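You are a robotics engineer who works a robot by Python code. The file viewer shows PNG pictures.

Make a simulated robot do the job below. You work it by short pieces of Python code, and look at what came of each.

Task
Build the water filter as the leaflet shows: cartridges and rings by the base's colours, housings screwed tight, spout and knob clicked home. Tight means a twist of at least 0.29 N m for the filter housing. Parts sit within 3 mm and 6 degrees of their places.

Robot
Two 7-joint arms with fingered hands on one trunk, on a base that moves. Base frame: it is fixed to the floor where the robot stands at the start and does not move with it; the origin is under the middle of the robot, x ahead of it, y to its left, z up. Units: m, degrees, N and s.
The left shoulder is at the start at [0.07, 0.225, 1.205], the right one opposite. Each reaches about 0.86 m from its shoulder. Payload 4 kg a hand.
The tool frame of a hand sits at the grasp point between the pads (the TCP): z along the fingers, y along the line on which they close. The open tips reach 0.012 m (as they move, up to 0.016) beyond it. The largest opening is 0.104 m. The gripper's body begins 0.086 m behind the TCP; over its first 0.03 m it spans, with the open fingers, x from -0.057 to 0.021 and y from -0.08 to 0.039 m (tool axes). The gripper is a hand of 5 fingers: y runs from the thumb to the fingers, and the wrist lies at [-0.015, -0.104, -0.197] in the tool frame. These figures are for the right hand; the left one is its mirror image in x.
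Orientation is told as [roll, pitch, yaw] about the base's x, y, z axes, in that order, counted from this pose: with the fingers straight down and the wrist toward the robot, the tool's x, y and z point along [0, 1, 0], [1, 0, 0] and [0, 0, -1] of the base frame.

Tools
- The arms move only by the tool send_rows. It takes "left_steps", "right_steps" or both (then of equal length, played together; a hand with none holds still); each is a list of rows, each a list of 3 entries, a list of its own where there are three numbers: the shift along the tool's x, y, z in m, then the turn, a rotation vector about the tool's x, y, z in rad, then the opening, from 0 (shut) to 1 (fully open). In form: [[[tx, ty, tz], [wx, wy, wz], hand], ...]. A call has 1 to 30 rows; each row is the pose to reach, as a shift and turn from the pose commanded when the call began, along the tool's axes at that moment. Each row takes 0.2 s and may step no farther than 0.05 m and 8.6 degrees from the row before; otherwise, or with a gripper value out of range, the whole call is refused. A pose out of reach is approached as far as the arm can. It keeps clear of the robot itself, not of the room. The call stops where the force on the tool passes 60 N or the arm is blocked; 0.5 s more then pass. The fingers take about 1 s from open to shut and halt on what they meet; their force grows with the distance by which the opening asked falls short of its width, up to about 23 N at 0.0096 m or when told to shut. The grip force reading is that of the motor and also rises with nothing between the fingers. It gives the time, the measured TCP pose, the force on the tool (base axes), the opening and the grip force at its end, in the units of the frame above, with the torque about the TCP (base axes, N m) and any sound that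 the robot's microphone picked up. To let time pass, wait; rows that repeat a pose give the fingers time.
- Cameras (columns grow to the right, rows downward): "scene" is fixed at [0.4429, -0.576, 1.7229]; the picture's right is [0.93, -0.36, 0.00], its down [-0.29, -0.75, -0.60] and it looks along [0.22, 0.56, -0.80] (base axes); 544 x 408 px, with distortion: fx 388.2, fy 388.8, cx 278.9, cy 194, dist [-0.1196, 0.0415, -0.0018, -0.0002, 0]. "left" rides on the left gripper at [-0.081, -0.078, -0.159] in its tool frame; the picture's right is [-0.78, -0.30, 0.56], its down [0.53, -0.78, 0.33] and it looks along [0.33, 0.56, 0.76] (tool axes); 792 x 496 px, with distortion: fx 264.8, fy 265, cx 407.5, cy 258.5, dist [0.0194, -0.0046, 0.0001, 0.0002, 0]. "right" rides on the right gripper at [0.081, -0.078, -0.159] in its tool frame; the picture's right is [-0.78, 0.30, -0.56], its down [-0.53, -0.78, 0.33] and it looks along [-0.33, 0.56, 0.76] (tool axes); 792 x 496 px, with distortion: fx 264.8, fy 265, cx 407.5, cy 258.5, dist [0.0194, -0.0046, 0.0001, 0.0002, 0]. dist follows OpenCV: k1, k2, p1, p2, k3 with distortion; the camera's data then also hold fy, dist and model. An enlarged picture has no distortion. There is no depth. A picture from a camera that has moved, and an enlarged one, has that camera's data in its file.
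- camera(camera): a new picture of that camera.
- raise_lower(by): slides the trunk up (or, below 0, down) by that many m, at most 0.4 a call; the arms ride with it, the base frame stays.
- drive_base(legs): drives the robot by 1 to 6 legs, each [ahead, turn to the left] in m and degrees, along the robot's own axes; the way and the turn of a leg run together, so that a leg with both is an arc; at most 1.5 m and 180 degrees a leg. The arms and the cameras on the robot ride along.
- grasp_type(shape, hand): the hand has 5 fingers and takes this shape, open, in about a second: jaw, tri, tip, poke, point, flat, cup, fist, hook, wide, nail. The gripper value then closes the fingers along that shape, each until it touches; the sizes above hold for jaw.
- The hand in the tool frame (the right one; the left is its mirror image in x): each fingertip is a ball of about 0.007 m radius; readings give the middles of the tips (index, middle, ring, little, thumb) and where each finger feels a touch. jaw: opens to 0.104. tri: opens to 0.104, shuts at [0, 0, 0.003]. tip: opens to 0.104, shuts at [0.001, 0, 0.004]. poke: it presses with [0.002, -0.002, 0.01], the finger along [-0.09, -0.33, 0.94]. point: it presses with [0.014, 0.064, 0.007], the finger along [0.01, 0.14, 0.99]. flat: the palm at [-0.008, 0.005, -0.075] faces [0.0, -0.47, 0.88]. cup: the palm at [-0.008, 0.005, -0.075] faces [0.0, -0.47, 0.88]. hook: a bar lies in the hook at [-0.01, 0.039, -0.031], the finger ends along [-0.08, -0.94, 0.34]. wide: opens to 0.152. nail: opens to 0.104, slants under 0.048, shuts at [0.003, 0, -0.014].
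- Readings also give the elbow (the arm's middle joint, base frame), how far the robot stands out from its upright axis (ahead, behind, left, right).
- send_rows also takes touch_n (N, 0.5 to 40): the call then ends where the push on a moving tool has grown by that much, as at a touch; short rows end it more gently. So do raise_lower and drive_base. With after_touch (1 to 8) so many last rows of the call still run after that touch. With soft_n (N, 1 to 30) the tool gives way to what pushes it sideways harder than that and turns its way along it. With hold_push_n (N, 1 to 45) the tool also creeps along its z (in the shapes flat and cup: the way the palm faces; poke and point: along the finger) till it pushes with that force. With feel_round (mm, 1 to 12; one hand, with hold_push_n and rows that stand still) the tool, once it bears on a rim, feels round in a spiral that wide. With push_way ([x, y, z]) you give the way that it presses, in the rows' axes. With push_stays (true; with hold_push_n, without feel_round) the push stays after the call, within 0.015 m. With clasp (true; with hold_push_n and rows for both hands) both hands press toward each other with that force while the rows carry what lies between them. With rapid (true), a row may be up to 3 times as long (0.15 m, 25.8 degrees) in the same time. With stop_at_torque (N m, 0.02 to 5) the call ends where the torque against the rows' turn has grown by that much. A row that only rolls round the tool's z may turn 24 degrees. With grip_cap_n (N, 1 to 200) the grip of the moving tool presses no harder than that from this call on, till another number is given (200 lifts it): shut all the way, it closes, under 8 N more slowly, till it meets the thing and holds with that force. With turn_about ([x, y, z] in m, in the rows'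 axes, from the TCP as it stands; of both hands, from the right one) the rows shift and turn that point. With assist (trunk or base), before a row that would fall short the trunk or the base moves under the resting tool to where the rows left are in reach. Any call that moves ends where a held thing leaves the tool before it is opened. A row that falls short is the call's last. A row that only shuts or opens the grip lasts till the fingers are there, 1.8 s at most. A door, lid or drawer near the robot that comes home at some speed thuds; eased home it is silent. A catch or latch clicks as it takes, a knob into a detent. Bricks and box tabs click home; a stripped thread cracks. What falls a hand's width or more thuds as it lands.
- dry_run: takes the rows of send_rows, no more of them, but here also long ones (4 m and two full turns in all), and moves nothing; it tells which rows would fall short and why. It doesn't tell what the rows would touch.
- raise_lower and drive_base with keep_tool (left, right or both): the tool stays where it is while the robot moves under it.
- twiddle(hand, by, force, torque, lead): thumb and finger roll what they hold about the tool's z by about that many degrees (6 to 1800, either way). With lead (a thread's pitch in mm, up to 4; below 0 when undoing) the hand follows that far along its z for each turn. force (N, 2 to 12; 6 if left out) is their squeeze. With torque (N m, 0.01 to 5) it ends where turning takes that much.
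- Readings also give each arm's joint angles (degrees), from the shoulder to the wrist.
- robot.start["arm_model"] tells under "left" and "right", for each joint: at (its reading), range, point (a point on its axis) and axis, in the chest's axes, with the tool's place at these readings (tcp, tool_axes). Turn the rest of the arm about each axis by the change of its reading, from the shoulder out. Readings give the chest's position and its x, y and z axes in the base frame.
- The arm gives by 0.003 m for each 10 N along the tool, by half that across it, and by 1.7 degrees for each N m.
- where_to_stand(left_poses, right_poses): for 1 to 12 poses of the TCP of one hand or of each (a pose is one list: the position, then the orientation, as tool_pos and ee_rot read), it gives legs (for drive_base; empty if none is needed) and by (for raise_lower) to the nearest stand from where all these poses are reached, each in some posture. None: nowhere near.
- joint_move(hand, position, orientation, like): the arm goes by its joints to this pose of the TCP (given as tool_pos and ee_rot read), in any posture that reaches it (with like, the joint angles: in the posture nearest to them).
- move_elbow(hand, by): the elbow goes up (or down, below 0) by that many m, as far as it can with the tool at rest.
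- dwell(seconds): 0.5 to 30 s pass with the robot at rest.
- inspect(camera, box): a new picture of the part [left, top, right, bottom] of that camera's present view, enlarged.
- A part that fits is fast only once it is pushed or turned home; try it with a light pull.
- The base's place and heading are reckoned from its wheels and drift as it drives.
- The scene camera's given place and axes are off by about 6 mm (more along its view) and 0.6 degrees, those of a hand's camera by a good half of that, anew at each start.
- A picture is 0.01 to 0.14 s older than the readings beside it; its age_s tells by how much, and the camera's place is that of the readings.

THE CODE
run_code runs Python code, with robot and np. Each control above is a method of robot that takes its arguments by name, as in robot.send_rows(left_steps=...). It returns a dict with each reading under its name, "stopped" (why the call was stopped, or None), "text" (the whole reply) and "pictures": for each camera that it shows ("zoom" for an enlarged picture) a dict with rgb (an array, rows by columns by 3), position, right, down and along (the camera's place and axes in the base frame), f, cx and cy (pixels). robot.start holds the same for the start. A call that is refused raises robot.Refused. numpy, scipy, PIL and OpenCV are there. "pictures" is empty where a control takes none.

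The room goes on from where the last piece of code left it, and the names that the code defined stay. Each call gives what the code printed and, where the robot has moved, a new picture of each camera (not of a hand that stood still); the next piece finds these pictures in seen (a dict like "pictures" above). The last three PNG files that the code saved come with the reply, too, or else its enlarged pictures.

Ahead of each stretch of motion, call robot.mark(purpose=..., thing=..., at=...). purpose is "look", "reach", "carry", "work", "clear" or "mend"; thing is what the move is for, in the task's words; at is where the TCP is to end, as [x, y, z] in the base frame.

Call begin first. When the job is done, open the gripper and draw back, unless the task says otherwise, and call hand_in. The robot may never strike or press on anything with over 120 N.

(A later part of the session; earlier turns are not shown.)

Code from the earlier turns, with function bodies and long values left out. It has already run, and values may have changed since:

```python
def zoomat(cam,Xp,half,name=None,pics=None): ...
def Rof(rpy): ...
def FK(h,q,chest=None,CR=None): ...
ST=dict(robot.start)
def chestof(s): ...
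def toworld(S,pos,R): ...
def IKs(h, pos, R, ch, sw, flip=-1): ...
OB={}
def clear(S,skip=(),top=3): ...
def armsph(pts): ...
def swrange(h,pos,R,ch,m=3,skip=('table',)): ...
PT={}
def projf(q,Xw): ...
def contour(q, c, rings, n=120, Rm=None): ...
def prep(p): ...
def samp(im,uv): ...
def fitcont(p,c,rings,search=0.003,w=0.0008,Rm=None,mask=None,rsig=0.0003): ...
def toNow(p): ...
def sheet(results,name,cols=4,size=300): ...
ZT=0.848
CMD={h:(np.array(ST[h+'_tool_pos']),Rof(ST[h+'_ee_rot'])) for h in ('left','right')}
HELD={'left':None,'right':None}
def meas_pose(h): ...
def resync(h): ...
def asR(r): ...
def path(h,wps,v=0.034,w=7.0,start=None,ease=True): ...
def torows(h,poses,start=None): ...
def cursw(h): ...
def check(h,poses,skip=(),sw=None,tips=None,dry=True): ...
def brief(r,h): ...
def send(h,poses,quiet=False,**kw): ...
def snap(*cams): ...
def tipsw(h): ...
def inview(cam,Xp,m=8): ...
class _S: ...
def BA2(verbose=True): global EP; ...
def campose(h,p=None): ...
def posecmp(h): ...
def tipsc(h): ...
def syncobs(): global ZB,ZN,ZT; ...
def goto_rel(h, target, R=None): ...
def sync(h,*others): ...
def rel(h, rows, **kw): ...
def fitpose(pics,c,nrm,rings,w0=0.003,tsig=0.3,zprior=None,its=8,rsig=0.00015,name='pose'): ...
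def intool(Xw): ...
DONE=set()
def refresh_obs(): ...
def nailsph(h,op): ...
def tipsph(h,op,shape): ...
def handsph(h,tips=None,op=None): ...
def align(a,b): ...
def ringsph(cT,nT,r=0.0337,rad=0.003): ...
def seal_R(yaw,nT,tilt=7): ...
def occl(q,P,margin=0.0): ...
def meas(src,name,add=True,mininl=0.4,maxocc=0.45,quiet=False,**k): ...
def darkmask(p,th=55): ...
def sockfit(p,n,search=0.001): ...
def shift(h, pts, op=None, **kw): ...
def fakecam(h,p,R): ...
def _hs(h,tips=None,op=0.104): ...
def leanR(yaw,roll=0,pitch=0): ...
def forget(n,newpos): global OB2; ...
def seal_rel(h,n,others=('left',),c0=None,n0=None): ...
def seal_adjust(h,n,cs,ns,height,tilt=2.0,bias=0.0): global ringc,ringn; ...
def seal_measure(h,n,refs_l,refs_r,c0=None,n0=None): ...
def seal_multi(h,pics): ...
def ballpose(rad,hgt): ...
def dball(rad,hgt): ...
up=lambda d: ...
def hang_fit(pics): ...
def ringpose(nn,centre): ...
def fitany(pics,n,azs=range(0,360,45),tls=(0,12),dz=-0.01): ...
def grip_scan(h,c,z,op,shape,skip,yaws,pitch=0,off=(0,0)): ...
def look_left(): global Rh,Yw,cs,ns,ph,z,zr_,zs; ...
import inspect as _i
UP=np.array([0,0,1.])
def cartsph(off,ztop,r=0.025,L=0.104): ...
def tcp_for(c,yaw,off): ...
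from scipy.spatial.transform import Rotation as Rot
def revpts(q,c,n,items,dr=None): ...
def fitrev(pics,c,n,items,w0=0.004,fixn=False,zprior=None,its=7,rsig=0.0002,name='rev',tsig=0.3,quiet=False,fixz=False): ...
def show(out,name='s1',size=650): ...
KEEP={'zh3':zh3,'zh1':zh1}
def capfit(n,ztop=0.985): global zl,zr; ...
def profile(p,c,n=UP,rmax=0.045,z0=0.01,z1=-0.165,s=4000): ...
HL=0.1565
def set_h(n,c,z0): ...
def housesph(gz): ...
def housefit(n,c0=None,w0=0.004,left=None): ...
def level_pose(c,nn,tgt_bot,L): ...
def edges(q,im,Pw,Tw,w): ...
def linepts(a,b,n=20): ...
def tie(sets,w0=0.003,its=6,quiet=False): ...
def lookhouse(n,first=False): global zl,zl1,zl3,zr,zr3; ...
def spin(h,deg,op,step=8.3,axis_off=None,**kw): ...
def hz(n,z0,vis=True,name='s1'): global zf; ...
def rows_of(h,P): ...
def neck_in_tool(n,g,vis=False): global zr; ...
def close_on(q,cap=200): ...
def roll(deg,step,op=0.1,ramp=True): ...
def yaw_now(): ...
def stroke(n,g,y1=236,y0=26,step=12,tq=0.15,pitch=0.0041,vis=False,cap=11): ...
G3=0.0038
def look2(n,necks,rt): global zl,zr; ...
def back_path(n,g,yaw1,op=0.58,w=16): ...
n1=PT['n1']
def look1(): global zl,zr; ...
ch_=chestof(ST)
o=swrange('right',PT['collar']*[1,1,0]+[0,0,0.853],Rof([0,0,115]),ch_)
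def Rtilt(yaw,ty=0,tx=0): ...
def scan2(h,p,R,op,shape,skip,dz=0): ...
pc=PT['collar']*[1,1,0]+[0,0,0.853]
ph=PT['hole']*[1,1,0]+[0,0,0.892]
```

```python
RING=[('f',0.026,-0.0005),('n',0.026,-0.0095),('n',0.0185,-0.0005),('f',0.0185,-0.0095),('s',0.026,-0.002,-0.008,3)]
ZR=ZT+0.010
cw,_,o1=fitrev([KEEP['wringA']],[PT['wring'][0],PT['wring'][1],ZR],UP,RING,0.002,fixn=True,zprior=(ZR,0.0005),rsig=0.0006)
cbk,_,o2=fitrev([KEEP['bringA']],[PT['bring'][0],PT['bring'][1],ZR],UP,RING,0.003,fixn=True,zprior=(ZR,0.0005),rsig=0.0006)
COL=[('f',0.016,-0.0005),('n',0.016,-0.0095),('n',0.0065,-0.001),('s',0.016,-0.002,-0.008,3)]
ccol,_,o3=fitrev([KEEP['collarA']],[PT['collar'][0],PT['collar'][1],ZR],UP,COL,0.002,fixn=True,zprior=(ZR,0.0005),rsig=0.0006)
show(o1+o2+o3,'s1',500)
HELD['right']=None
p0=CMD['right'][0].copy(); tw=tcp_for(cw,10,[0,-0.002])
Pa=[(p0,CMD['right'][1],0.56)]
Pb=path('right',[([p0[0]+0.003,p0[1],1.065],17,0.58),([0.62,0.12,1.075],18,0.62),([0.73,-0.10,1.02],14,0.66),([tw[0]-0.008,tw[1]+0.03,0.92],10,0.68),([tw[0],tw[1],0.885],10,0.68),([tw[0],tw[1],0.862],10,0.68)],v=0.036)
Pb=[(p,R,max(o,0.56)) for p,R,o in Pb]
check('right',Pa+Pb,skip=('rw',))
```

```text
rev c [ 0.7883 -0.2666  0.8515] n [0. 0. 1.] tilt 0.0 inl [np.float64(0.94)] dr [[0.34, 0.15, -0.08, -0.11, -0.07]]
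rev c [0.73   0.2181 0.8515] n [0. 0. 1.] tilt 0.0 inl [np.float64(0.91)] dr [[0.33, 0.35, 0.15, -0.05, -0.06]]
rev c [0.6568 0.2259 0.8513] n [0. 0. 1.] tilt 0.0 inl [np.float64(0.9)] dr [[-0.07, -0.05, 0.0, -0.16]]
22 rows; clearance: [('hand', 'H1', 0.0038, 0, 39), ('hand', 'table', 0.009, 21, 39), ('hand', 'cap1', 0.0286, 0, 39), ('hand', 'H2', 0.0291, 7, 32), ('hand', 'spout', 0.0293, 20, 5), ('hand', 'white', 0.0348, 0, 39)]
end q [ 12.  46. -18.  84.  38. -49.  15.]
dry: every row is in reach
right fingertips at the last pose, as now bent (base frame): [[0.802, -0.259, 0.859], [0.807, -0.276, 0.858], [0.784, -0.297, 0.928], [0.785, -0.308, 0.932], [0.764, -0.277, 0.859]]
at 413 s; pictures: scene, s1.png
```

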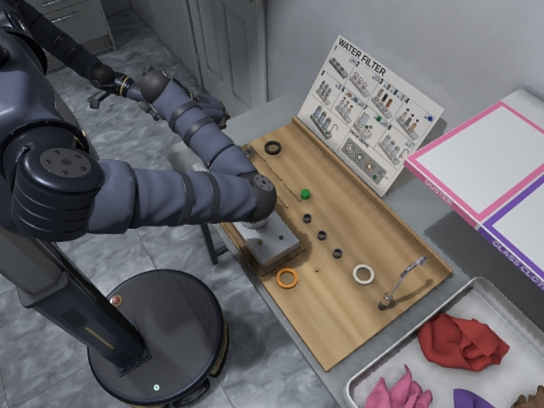

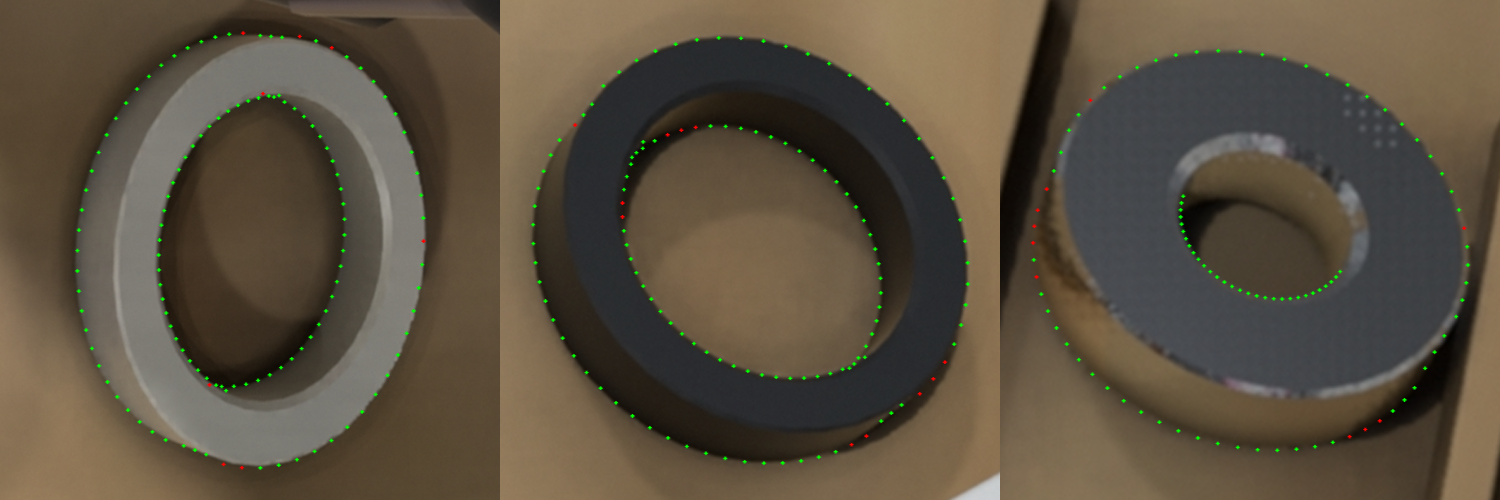

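```python
RING=[('f',0.0263,-0.0005),('n',0.0263,-0.0095),('n',0.0185,-0.0005),('f',0.0184,-0.0095),('s',0.0262,-0.002,-0.008,3)]
robot.mark(purpose='clear',thing='housing on socket 1',at=[float(p0[0]),float(p0[1]),1.065])
send('right',Pa,quiet=True)
robot.mark(purpose='reach',thing='white ring',at=[float(tw[0]),float(tw[1]),0.853])
r=send('right',Pb)
sync('right','left')
zr=zoomat('right',cw,0.05,'zr')
cc,nn,out=fitrev([zr],cw,UP,RING,0.003,fixn=True,zprior=(ZR,0.0005))
pos,R=campose('right'); q=R.T@(cc-pos); print(q, ST['right_fingertips'])
g1=hz('n1',0.8835,vis=False)
```

```text
t 420.0 | tool_pos [0.7871, -0.269, 0.8618] | ee_rot [0.1, 0.0, 9.4] | force [0.1, 0.1, -0.5] | wrist_torque [0.0, 0.0, -0.01] | opening 0.0701 | gripper_force 0.0 | joint angles [50.0, 65.0, -84.2, 84.9, 40.2, -29.1, 53.3] | elbow [0.4658, -0.4411, 1.2283]
   > right joints allow a turn about the tool's z of: [150.0, -10.0]
   cmd [ 0.7903 -0.2663  0.862 ] [ 0.  0. 10.]
right at [ 0.7856 -0.2695  0.8605] [-0.16  0.13  9.37]
rev c [ 0.7873 -0.2677  0.8516] n [0. 0. 1.] tilt 0.0 inl [np.float64(0.96)] dr [[0.1, 0.1, -0.02, -0.03, -0.13]]
[0.0015 0.002  0.0089] [[0.0088, 0.0416, 0.0041], [-0.0092, 0.0422, 0.0045], [-0.0251, -0.0063, -0.0552], [-0.0366, -0.0091, -0.062], [0.0002, -0.0435, 0.003]]
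seal bottom 0.8804 flange bottom 0.8845  height over base 4.07 mm
at 420 s; pictures: scene, right, zr.png, zf.png
```

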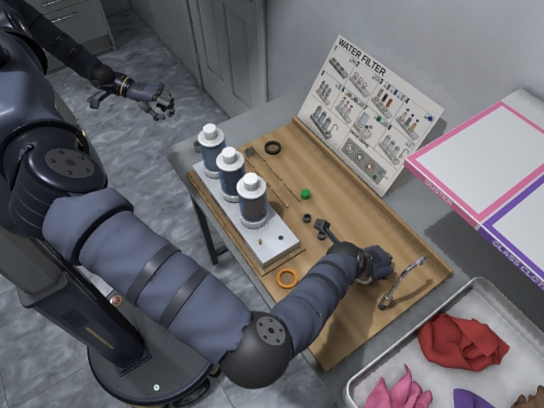

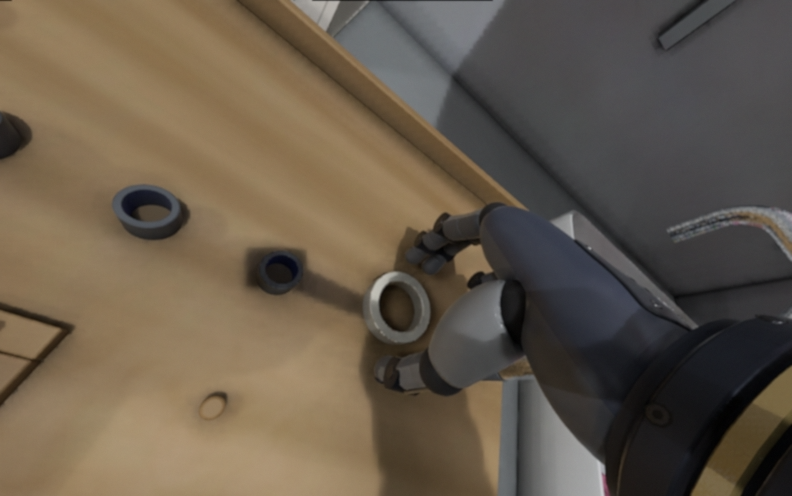

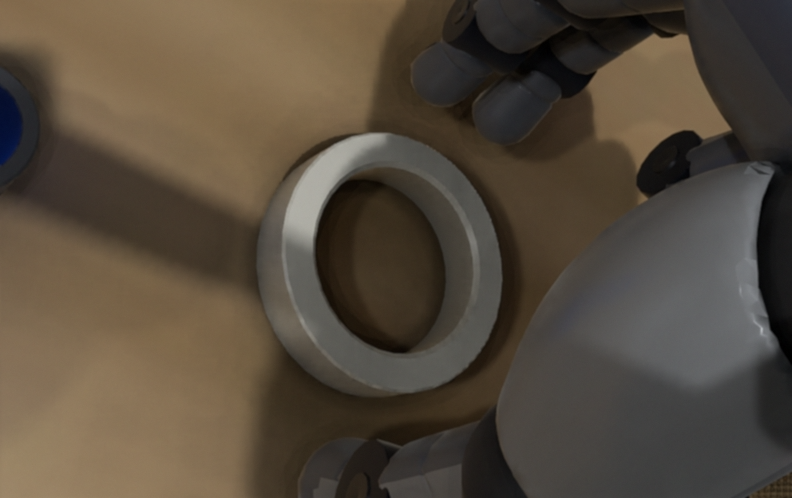

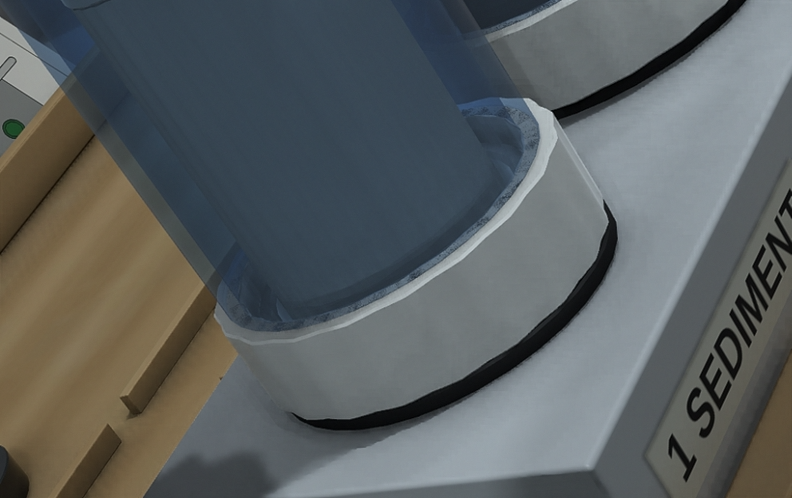

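```python
def down_and_close(h,q,op,cap=10,yoff=-0.001,depth=None,shut=0.2):
    dz=q[2]+0.010-0.011 if depth is None else depth
    d=[float(q[0]),float(q[1]-yoff)]
    rows=[[d+[float(z)],[0,0,0],op] for z in (dz*0.45,dz*0.75,dz,dz+0.002,dz+0.004)]
    r=rel(h,rows,touch_n=2.5)
    r2=rel(h,[[[0,0,0],[0,0,0],shut]],grip_cap_n=cap)
    print(ST[h+'_fingertips'])
    return r
r=down_and_close('right',q,0.66)
zr=zoomat('right',cw,0.05,'zr')
cc,nn,out=fitrev([zr],cc,UP,RING,0.002,zprior=(ZR,0.0007),tsig=0.1); show(out)
pos,R=campose('right'); print(R.T@(cc-pos),R.T@nn)
```

```text
STOPPED: stopped in row 5 (right hand): the force on the tool changed by as much as was asked; the commanded pose now lies on the row's line, as far along as the tool got
t 421.7 | tool_pos [0.7888, -0.2676, 0.8522] | ee_rot [0.0, -0.1, 9.4] | force [-0.3, 0.1, 1.1] | wrist_torque [-0.02, 0.01, 0.01] | opening 0.069 | gripper_force 0.1 | joint angles [49.2, 63.7, -84.0, 82.9, 39.5, -28.2, 53.5] | elbow [0.467, -0.437, 1.2194]
   > right_touch: [-, [-0.0125, 0.0406, 0.012], -, -, -]
   > right joints allow a turn about the tool's z of: [140.0, -10.0]
   > stopped in row 5 (right hand): the force on the tool changed by as much as was asked; the commanded pose now lies on the row's line, as far along as the tool got
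right at [ 0.7875 -0.2686  0.8514] [-0.2   0.07  9.28]
t 423.0 | tool_pos [0.7887, -0.2677, 0.8522] | ee_rot [0.1, 0.0, 9.4] | force [0.4, -0.1, 0.8] | wrist_torque [0.0, -0.07, -0.01] | opening 0.0446 | gripper_force 10.4 | joint angles [49.2, 63.7, -84.0, 82.9, 39.6, -28.2, 53.4] | elbow [0.467, -0.437, 1.2194]
   > left_mean force: [-0.13, 0.06, -0.03]
   > right_mean force: [0.22, -0.02, 0.71]
   > right_touch: [[0.0072, 0.0241, 0.0042], [-0.0073, 0.0242, 0.0049], -, -, [-0.0011, -0.0263, 0.0029]]
   > right joints allow a turn about the tool's z of: [140.0, -10.0]
right at [ 0.7873 -0.2688  0.8514] [-0.18  0.12  9.26]
[[0.0091, 0.0286, 0.0041], [-0.0084, 0.0285, 0.0038], [-0.0255, -0.0074, -0.061], [-0.0357, -0.0081, -0.0665], [-0.0003, -0.0314, 0.0025]]
rev c [ 0.7864 -0.2682  0.8521] n [0.0131 0.0055 0.9999] tilt 0.8 inl [np.float64(0.84)] dr [[0.07, 0.11, -0.08, 0.0, -0.03]]
[ 0.0007 -0.0008 -0.0007] [ 0.0002  0.0118 -0.9999]
at 423 s; pictures: scene, right, zr.png, s1.png
```

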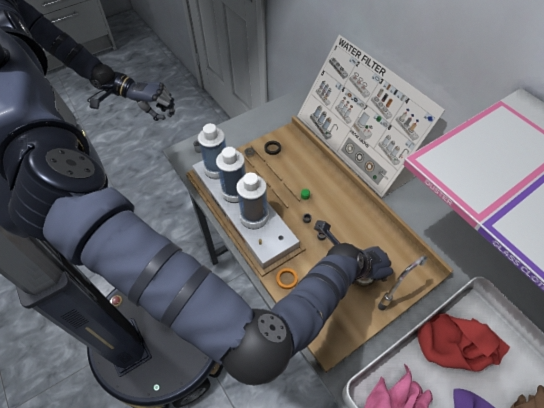

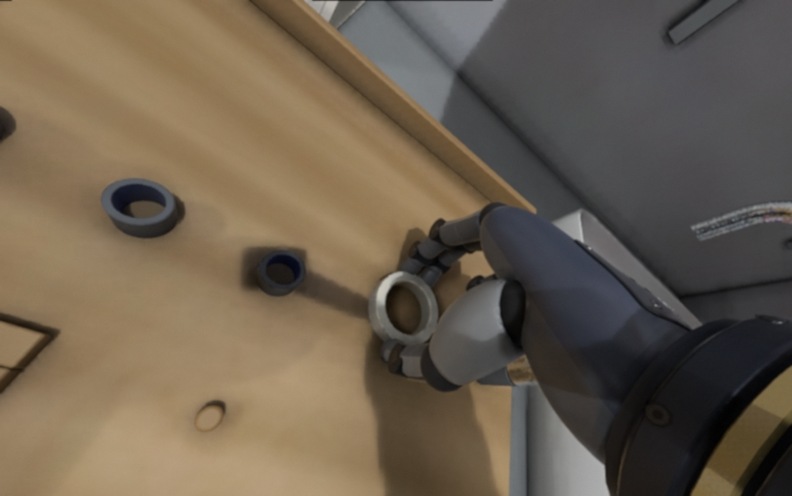

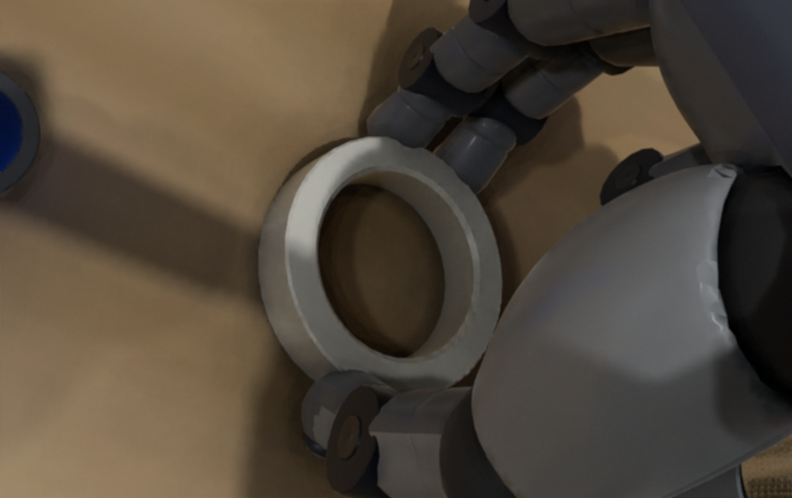

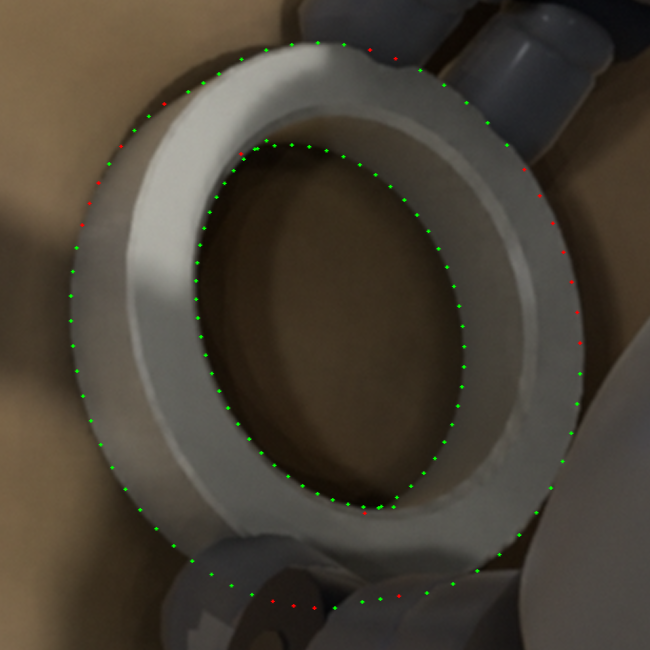

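```python
def ringsph(z=0.005): return np.array([[0.021*np.cos(a),0.021*np.sin(a),z,0.006] for a in np.linspace(0,2*np.pi,12,endpoint=False)])
HELD['right']=ringsph(); offR=np.array([0.0005,-0.0008]); ZTOP=0.880+G3+HL
p0=CMD['right'][0].copy(); t1=tcp_for(PT['n1'],50,offR); zh=ZTOP+0.016
P=path('right',[([p0[0],p0[1]+0.002,0.885],9.3,0.2),([0.76,-0.18,0.99],18,0.2),([0.68,0.03,1.08],38,0.2),([t1[0]+0.025,t1[1]-0.012,1.08],49,0.2),([t1[0],t1[1],zh],50,0.2)],v=0.036)
check('right',P,skip=('rw',))
```

```text
20 rows; clearance: [('hand', 'H1', 0.0044, 19, 39), ('held', 'H1', 0.0051, 19, 10), ('hand', 'table', 0.0069, 0, 39), ('held', 'table', 0.0079, 0, 1), ('hand', 'spout', 0.0274, 0, 5), ('held', 'H2', 0.0394, 15, 9)]
end q [  95.   17. -109.  123.   46.  -63.   84.]
dry: every row is in reach
right fingertips at the last pose, as now bent (base frame): [[0.555, 0.193, 1.055], [0.568, 0.183, 1.055], [0.558, 0.144, 1.119], [0.566, 0.137, 1.125], [0.524, 0.142, 1.056]]
at 423 s; pictures: scene
```

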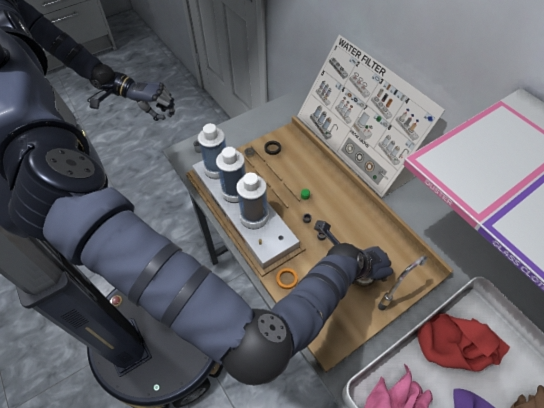

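```python
P=[(p+[0,0,0.002*(i==len(P)-1)],R_,o) for i,(p,R_,o) in enumerate(P)]
robot.mark(purpose='carry',thing='white ring',at=[float(t1[0]),float(t1[1]),1.024])
r=send('right',P)
forget('wring',np.array([n1[0],n1[1],1.02])); DONE.add('rw'); OB.pop('rw',None)
sync('right','left')
zl=zoomat('left',[n1[0],n1[1],1.035],0.045,'zl'); zr=zoomat('right',[n1[0],n1[1],1.035],0.05,'zr')
```

```text
t 427.4 | tool_pos [0.5436, 0.1659, 1.0599] | ee_rot [-0.1, -0.1, 49.9] | force [-0.4, 0.8, 0.4] | wrist_torque [-0.04, -0.02, -0.03] | opening 0.0437 | gripper_force 10.4 | joint angles [70.5, 20.8, -85.7, 123.2, 39.8, -80.9, 64.2] | elbow [0.5947, -0.2144, 1.2198]
   > right_touch: [[0.0064, 0.0237, 0.0045], [-0.008, 0.0247, 0.0046], -, -, [-0.0012, -0.0261, 0.0034]]
   > right joints allow a turn about the tool's z of: [110.0, -220.0]
   cmd [0.5428 0.1668 1.0583] [ 0.  0. 50.]
right at [0.5417 0.167  1.0588] [-0.17 -0.09 49.92]
at 427 s; pictures: scene, right, zl.png, zr.png
```

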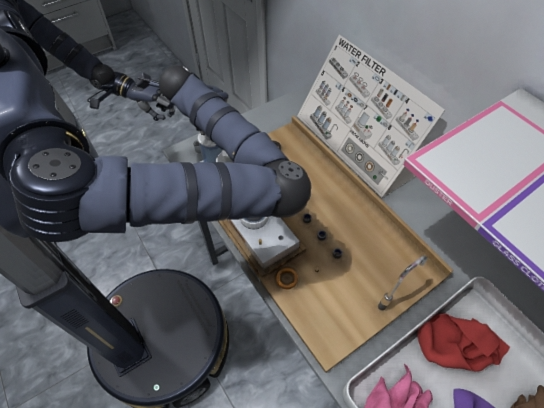

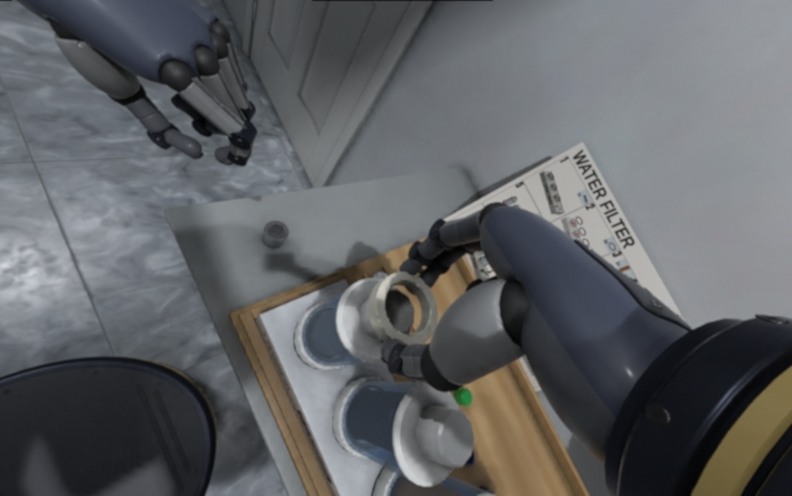

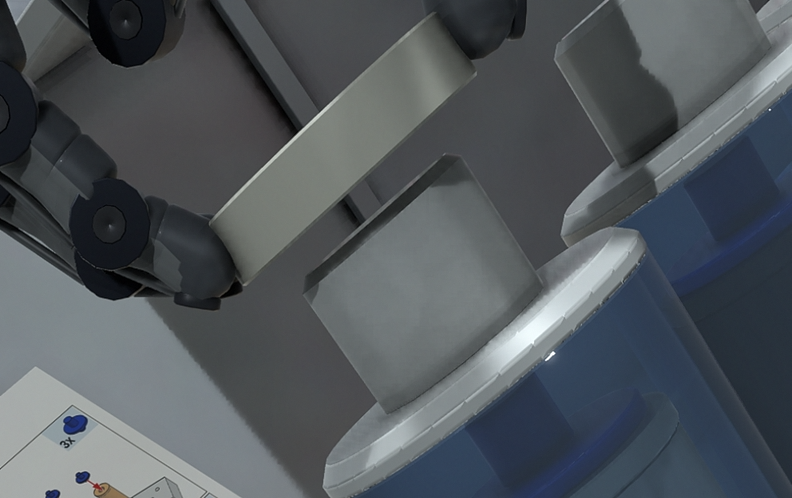

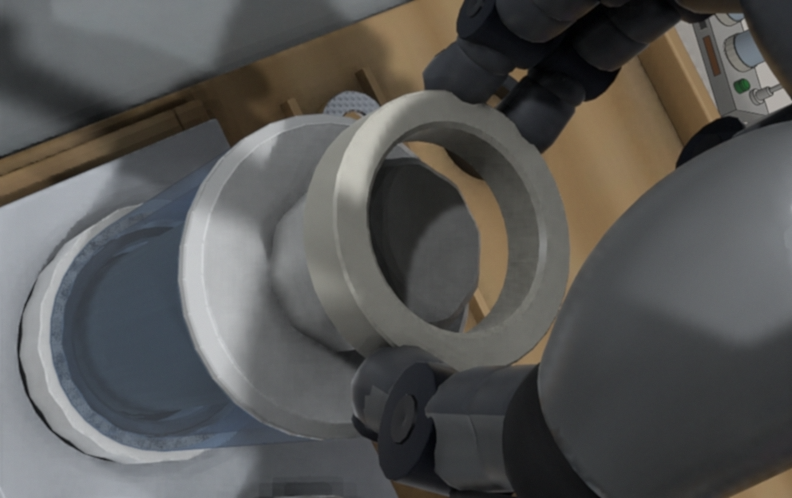

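```python
RINGL=[('n',0.0263,-0.0003),('n',0.0263,-0.0097),('s',0.0263,-0.002,-0.008,3)]
NTL=[('s',0.0176,-0.004,-0.024,10),('f',0.0163,0.0),('s',0.0349,-0.0295,-0.032,3),('n',0.035,-0.032),('s',0.0347,-0.036,-0.05,6)]
NTR=[('n',0.035,-0.032),('s',0.0347,-0.04,-0.13,16),('f',0.0172,-0.001),('n',0.0378,-0.1565)]
def ringfit(h,n,pics,items_r,items_n):
    pos,R=campose(h); c0=pos+R@np.r_[offR,0.0]
    ca,na,oa=fitrev(pics,c0,UP,items_r,0.003,rsig=0.00012,name='ring',tsig=0.2)
    cb,nb,ob=fitrev(pics,[PT[n][0],PT[n][1],ZTOP],UP,items_n,0.003,rsig=0.0002,name='neck',fixn=True,zprior=(ZTOP,0.001))
    b=ca-na*0.010
    print('ring bottom',b,'neck top',cb,'d(mm)',np.round((cb-b)*1000,2),'in tool',np.round(R.T@(ca-pos),4),np.round(R.T@na,3))
    show([(a[0],dict(p=a[1]['p'],uv=np.vstack([a[1]['uv'],b_[1]['uv']]),inl=np.r_[a[1]['inl'],b_[1]['inl']])) for a,b_ in zip(oa,ob)])
    return ca,na,cb
ca,na,cb=ringfit('right','n1',[zl,zr],[RINGL,RING],[NTL,NTR])
```

```text
ring c [0.5415 0.1668 1.058 ] n [-0.0054  0.016   0.9999] tilt 1.0 inl [np.float64(0.48), np.float64(0.78)] dr [[-0.0, 0.01, -0.06], [0.12, 0.13, 0.03, 0.02, -0.01]]
neck c [0.5417 0.1668 1.0408] n [0. 0. 1.] tilt 0.0 inl [np.float64(0.59), np.float64(0.8)] dr [[-0.05, -0.0, -0.07, 0.17, 0.03], [0.23, 0.28, 0.15, 0.04]]
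ring bottom [0.5415 0.1666 1.048 ] neck top [0.5417 0.1668 1.0408] d(mm) [ 0.23  0.22 -7.19] in tool [ 0.0001 -0.0003  0.0008] [ 0.011  0.01  -1.   ]
at 427 s; pictures: s1.png
```

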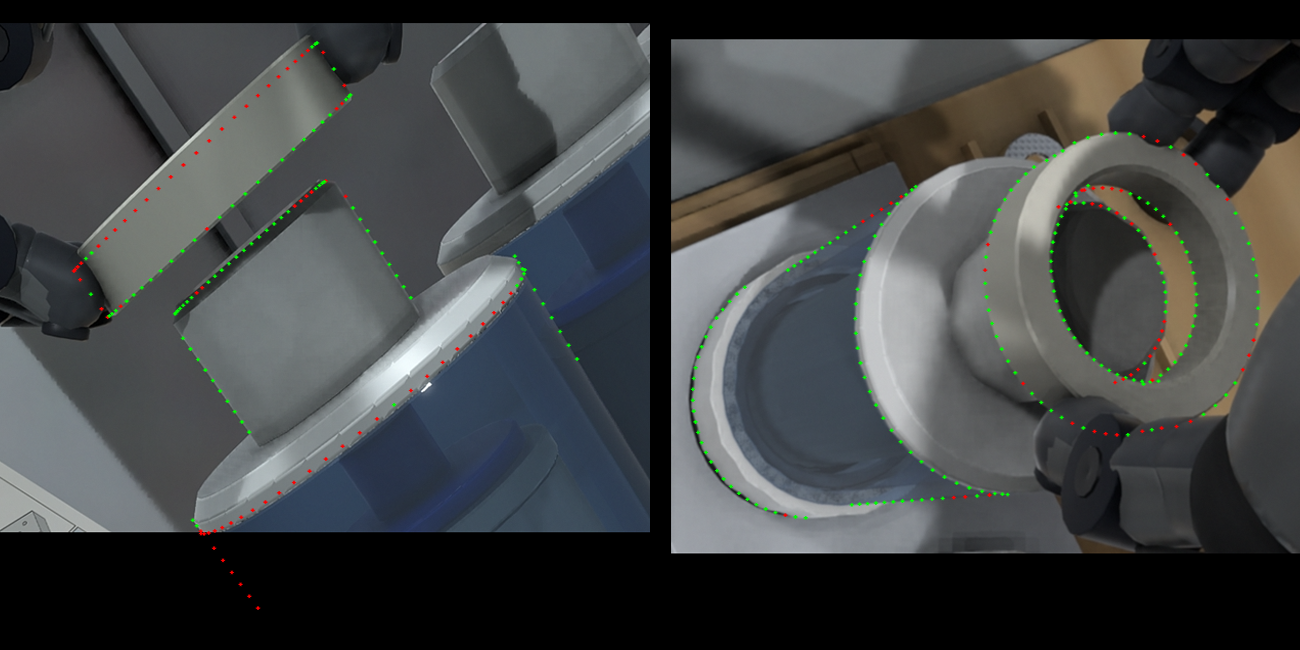

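```python
RH=0.012
RING=[('f',0.0262,-0.0005),('n',0.0262,-0.0115),('n',0.0187,-0.0008),('f',0.0187,-0.0112),('s',0.0262,-0.002,-0.010,3)]
RINGL=[('n',0.0262,-0.0003),('n',0.0262,-0.0117),('s',0.0262,-0.002,-0.010,3)]
NTL=[('s',0.0176,-0.004,-0.024,10),('f',0.0163,0.0),('s',0.0349,-0.0295,-0.032,3),('n',0.035,-0.0328),('s',0.0347,-0.036,-0.05,6)]
def ringfit(h,n,pics,items_r,items_n,dz=-0.001):
    pos,R=campose(h); c0=pos+R@np.r_[offR,dz]
    ca,na,oa=fitrev(pics,c0,UP,items_r,0.002,rsig=0.0002,name='ring',tsig=0.2)
    cb,nb,ob=fitrev(pics,[PT[n][0],PT[n][1],ZTOP+0.001],UP,items_n,0.002,rsig=0.0002,name='neck',fixn=True,zprior=(ZTOP+0.001,0.001))
    b=ca-na*RH
    print('ring bottom',b,'neck top',cb,'d(mm)',np.round((cb-b)*1000,2),'in tool',np.round(R.T@(ca-pos),4),np.round(R.T@na,3))
    show([(a[0],dict(p=a[1]['p'],uv=np.vstack([a[1]['uv'],b_[1]['uv']]),inl=np.r_[a[1]['inl'],b_[1]['inl']])) for a,b_ in zip(oa,ob)])
    return ca,na,cb
ca,na,cb=ringfit('right','n1',[zl,zr],[RINGL,RING],[NTL,NTR])
```

```text
ring c [0.5409 0.1668 1.0598] n [0.0015 0.0113 0.9999] tilt 0.7 inl [np.float64(0.86), np.float64(0.81)] dr [[0.03, 0.0, -0.13], [-0.17, -0.14, 0.08, 0.14, -0.09]]
neck c [0.5417 0.1669 1.0411] n [0. 0. 1.] tilt 0.0 inl [np.float64(0.71), np.float64(0.83)] dr [[-0.04, -0.02, -0.07, -0.11, 0.02], [0.27, 0.29, 0.05, 0.05]]
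ring bottom [0.5409 0.1667 1.0478] neck top [0.5417 0.1669 1.0411] d(mm) [ 0.83  0.19 -6.75] in tool [ 0.0005 -0.0006 -0.0011] [ 0.003  0.011 -1.   ]
at 427 s; pictures: s1.png
```

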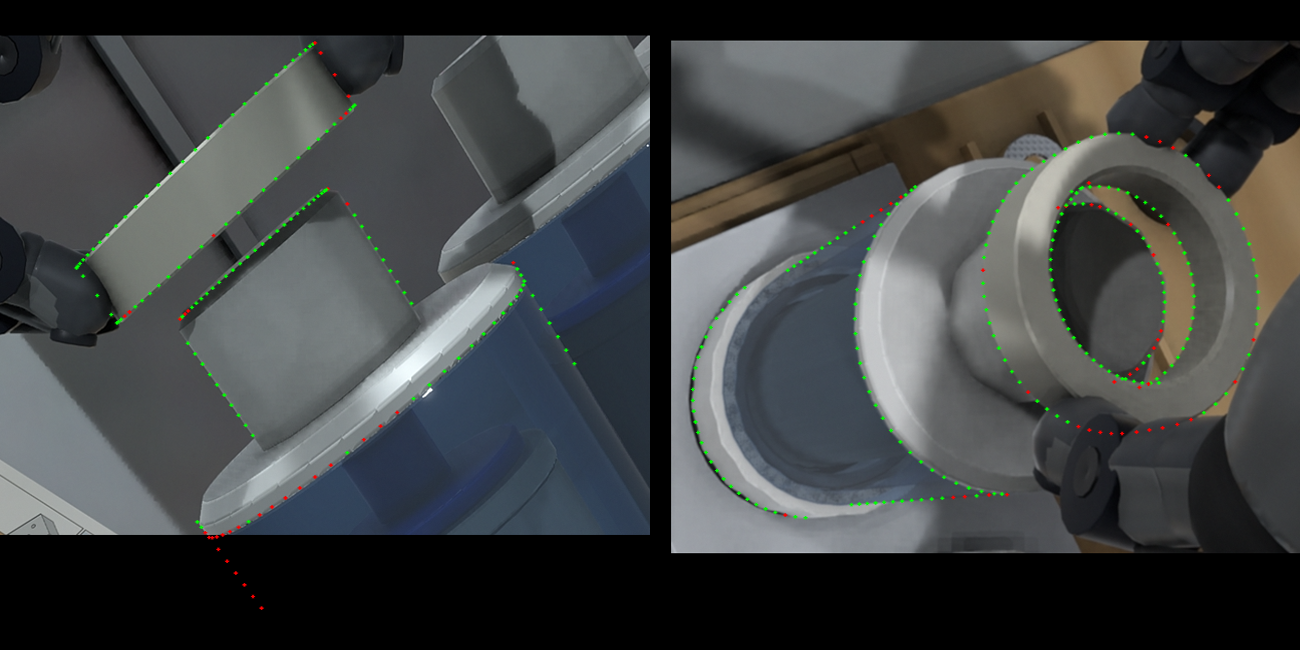

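```python
d=np.array([0.0003,0.0002,0]); z0=CMD['right'][0][2]
steps=[d+[0,0,-z] for z in (0.004,0.008,0.012,0.017,0.022,0.027,0.031,0.035,0.038)]
r=shift('right',steps,touch_n=4.5)
print('went down',z0-CMD['right'][0][2])
snap('left')
zl=zoomat('left',[n1[0],n1[1],1.025],0.045,'zl'); zr=zoomat('right',[n1[0],n1[1],1.025],0.05,'zr')
```

```text
STOPPED: stopped in row 9 (right hand): the force on the tool changed by as much as was asked; the commanded pose now lies on the row's line, as far along as the tool got
t 430.0 | tool_pos [0.5443, 0.1678, 1.0251] | ee_rot [-0.1, -0.2, 49.9] | force [-0.2, -1.1, 1.3] | wrist_torque [0.05, -0.03, 0.02] | opening 0.0437 | gripper_force 10.5 | joint angles [67.4, 21.2, -89.1, 121.0, 35.0, -77.4, 64.5] | elbow [0.5854, -0.2184, 1.2058]
   > right_touch: [[0.0075, 0.0238, 0.0037], [-0.0093, 0.0247, 0.005], -, -, [-0.0008, -0.0262, 0.0031]]
   > right joints allow a turn about the tool's z of: [110.0, -220.0]
   > stopped in row 9 (right hand): the force on the tool changed by as much as was asked; the commanded pose now lies on the row's line, as far along as the tool got
right at [0.5434 0.1676 1.0256] [-0.12 -0.17 49.94]
went down 0.033156974172903864
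at 430 s; pictures: scene, right, zl.png, zr.png
```

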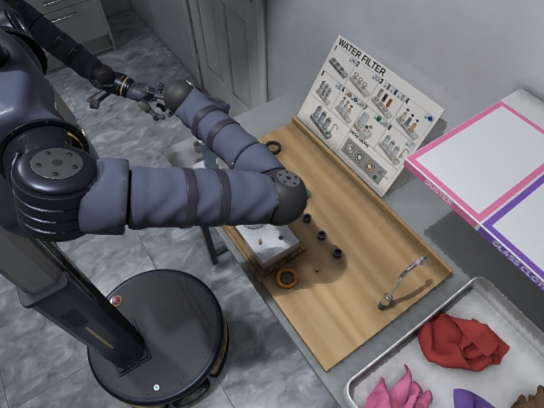

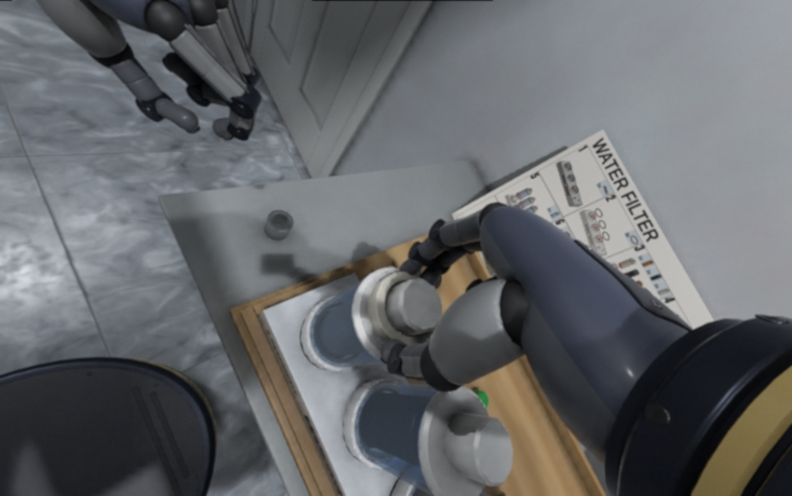

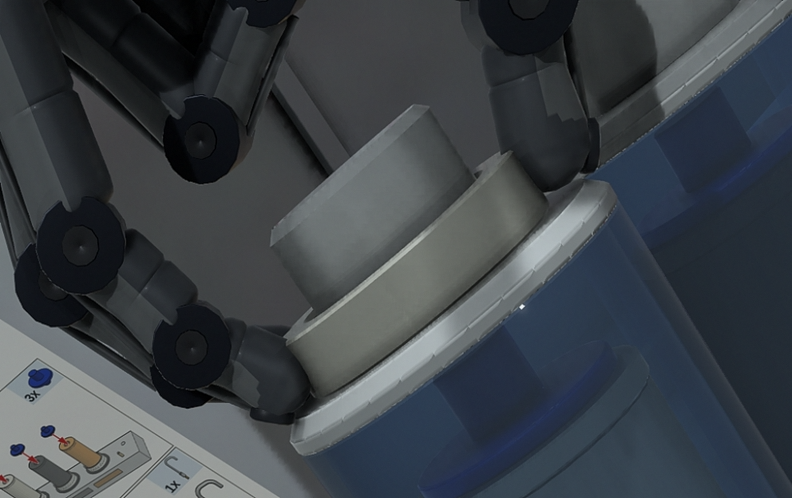

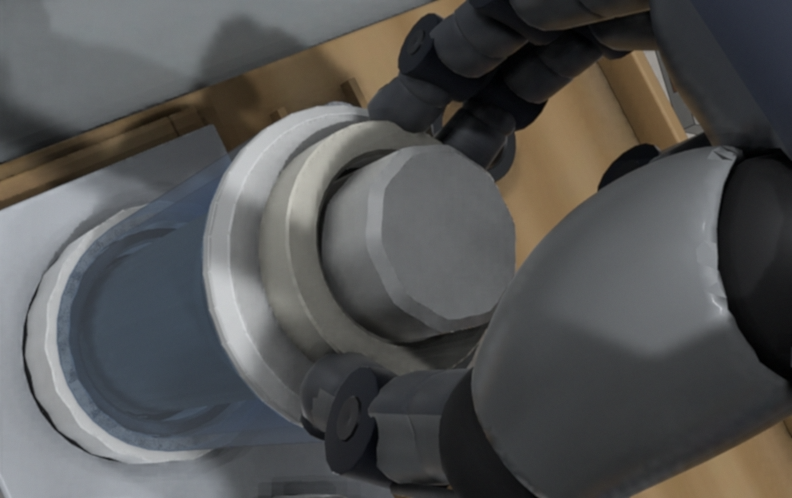

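```python
HELD['right']=None; ZR=ZT+RH
OB['H1'].append(('c',PT['n1'].copy(),0.0263,ZTOP-0.027,ZTOP-0.015))
p0=CMD['right'][0].copy(); co=np.array([PT['oring'][0],PT['oring'][1],ZR]); to=tcp_for(co,16,[0,-0.001])
Pa=[(p0,CMD['right'][1],0.64)]
Pb=path('right',[([p0[0]+0.002,p0[1],1.066],50,0.64),([0.60,0.10,1.078],50,0.66),([0.66,-0.08,1.05],45,0.68),([to[0]+0.025,to[1]+0.005,0.96],26,0.68),([to[0],to[1],0.895],16,0.68),([to[0],to[1],0.864],16,0.68)],v=0.036)
Pb=[(p,R,max(o,0.64)) for p,R,o in Pb]
check('right',Pa+Pb,skip=('ro',))
```

```text
20 rows; clearance: [('hand', 'H1', 0.003, 0, 32), ('hand', 'table', 0.011, 19, 39), ('hand', 'H3', 0.0196, 8, 32), ('hand', 'H2', 0.0269, 5, 32), ('hand', 'cap1', 0.0292, 0, 32), ('hand', 'white', 0.0341, 0, 32)]
end q [-20.  55. -15. 119.  18. -48.  41.]
dry: every row is in reach
right fingertips at the last pose, as now bent (base frame): [[0.633, -0.191, 0.858], [0.638, -0.207, 0.858], [0.611, -0.233, 0.927], [0.613, -0.244, 0.932], [0.578, -0.216, 0.86]]
at 430 s; pictures: scene
```

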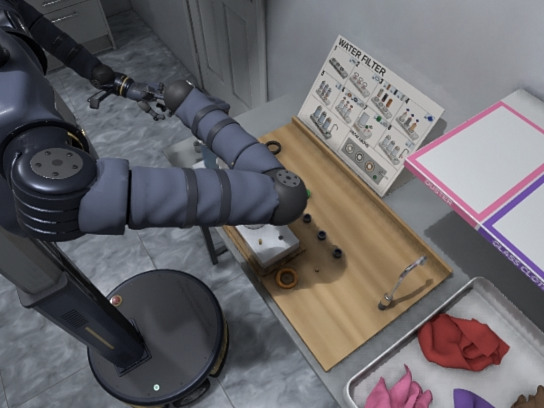

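```python
robot.mark(purpose='clear',thing='white ring',at=[float(p0[0]),float(p0[1]),1.066])
send('right',Pa,quiet=True)
robot.mark(purpose='reach',thing='orange ring',at=[float(to[0]),float(to[1]),0.853])
r=send('right',Pb)
sync('right','left')
zr=zoomat('right',co,0.05,'zr')
cc,nn,out=fitrev([zr],co,UP,RING,0.003,fixn=True,zprior=(ZR,0.0005))
pos,R=campose('right'); q=R.T@(cc-pos); print(q, ST['right_fingertips'])
zl=zoomat('left',[n1[0],n1[1],1.025],0.045,'zl')
KEEP['stemA']=zoomat('right',PT['stem']-[0,0,0.008],0.02,'zs')
KEEP['holeA']=zoomat('right',PT['hole'],0.02,None)
```

```text
t 435.8 | tool_pos [0.6073, -0.2076, 0.8636] | ee_rot [0.1, -0.2, 16.1] | force [-0.2, 0.3, 0.2] | wrist_torque [0.0, -0.01, -0.05] | opening 0.069 | gripper_force 0.0 | joint angles [40.6, 76.1, -92.6, 119.5, 1.5, -41.5, 87.2] | elbow [0.412, -0.4775, 1.2495]
   > right joints allow a turn about the tool's z of: [120.0, -30.0]
   cmd [ 0.609  -0.2064  0.864 ] [ 0.  0. 16.]
right at [ 0.605  -0.2078  0.8636] [ 0.05 -0.23 16.13]
rev c [ 0.607  -0.2071  0.8527] n [0. 0. 1.] tilt 0.0 inl [np.float64(0.93)] dr [[-0.13, -0.17, 0.13, 0.12, -0.06]]
[0.0001 0.0021 0.0108] [[0.0086, 0.0421, 0.0038], [-0.0081, 0.0422, 0.005], [-0.0257, -0.007, -0.0554], [-0.0367, -0.0084, -0.0625], [0.0001, -0.0426, 0.0029]]
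at 436 s; pictures: scene, right, zr.png, zl.png, zs.png
```

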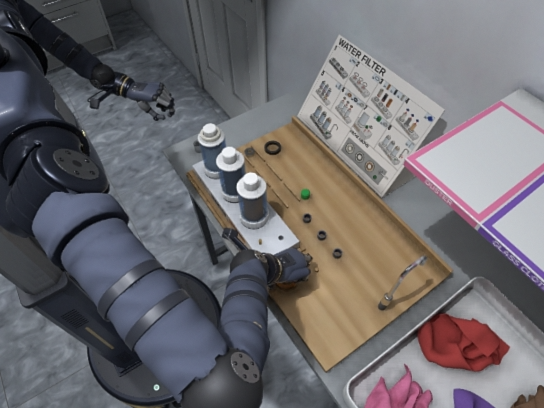

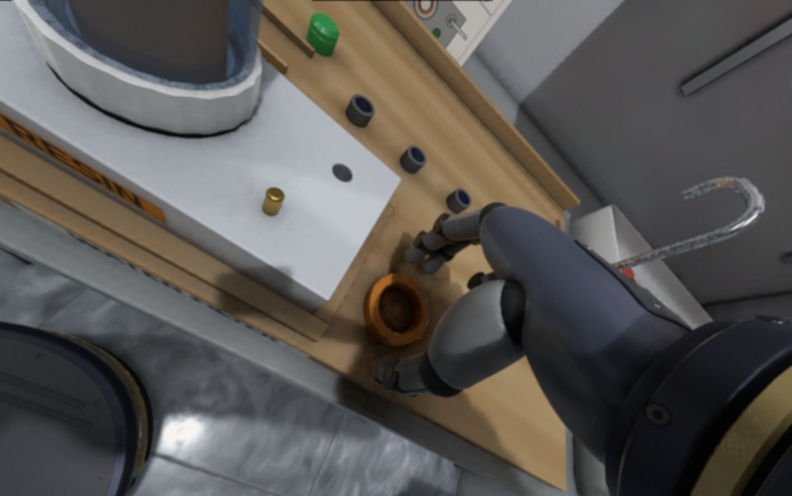

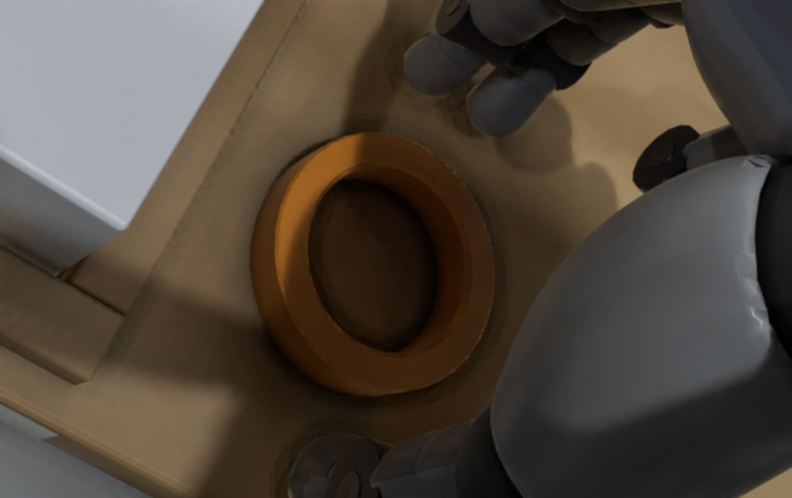

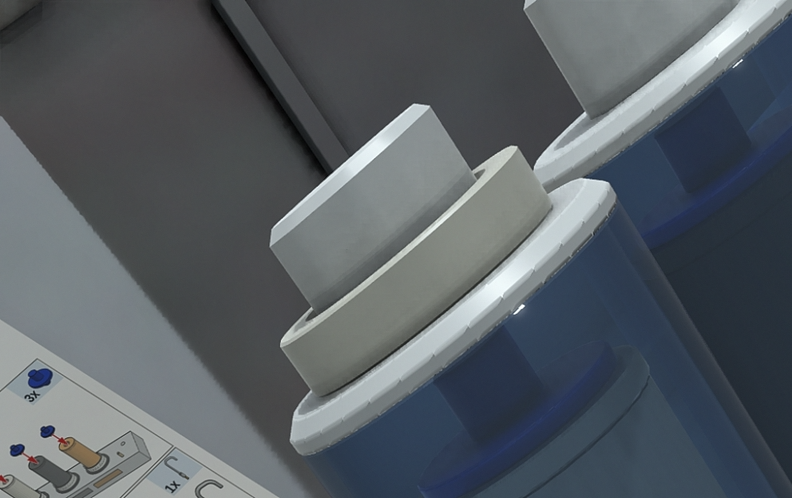

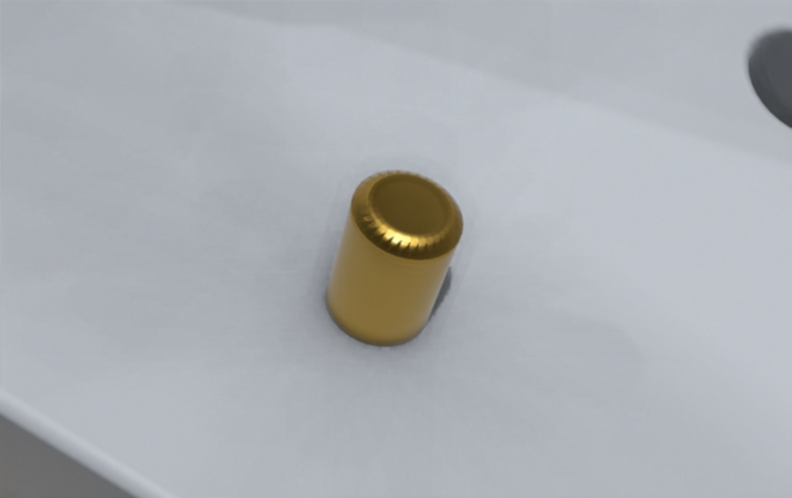

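```python
dz=float(q[2]+RH-0.0122); d=[float(q[0]),float(q[1]+0.001)]
rows=[[d+[dz*0.6],[0,0,0],0.66],[d+[dz],[0,0,0],0.62],[d+[dz],[0,0,0],0.2]]
r=rel('right',rows,grip_cap_n=10)
zr=zoomat('right',co,0.05,'zr')
cc,nn,out=fitrev([zr],cc,UP,RING,0.002,zprior=(ZR,0.0007),tsig=0.1)
pos,R=campose('right'); print(R.T@(cc-pos),R.T@nn); offR=(R.T@(cc-pos))[:2]
HELD['right']=ringsph()
p0=CMD['right'][0].copy(); t3=tcp_for(PT['n3'],60,offR); zh=ZTOP+0.019
P=path('right',[([p0[0],p0[1],0.89],16,0.2),([0.625,-0.19,0.99],38,0.2),([0.61,-0.11,1.08],58,0.2),([t3[0]+0.004,t3[1]-0.018,1.08],60,0.2),([t3[0],t3[1],zh],60,0.2)],v=0.034)
check('right',P,skip=('ro',))
```

```text
t 437.8 | tool_pos [0.6097, -0.2075, 0.8535] | ee_rot [0.1, -0.2, 16.1] | force [0.4, -0.7, -0.3] | wrist_torque [-0.01, 0.02, 0.04] | opening 0.0435 | gripper_force 9.7 | joint angles [39.9, 74.5, -92.4, 117.4, 0.7, -40.9, 87.8] | elbow [0.4191, -0.4739, 1.2431]
   > right_touch: [[0.0075, 0.0236, 0.0039], [-0.0076, 0.0234, 0.0044], -, -, [0.0013, -0.0261, 0.0029]]
   > right joints allow a turn about the tool's z of: [120.0, -40.0]
right at [ 0.61   -0.2068  0.8532] [ 0.06 -0.13 16.12]
rev c [ 0.6102 -0.2067  0.8523] n [-0.0055  0.0034  1.    ] tilt 0.4 inl [np.float64(0.88)] dr [[-0.1, -0.14, 0.09, 0.05, -0.01]]
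[-0.      0.0002  0.0009] [ 0.0058 -0.002  -1.    ]
13 rows; clearance: [('hand', 'H3', 0.0071, 12, 39), ('held', 'H3', 0.0082, 12, 3), ('hand', 'table', 0.0085, 0, 39), ('held', 'table', 0.0094, 0, 8), ('held', 'base', 0.0275, 1, 0), ('hand', 'base', 0.0368, 0, 23)]
end q [ 114.   56. -134.  135.   53.  -34.   49.]
dry: every row is in reach
right fingertips at the last pose, as now bent (base frame): [[0.597, 0.002, 1.054], [0.613, -0.007, 1.054], [0.608, -0.048, 1.119], [0.618, -0.053, 1.125], [0.575, -0.055, 1.055]]
at 438 s; pictures: scene, right, zr.png
```

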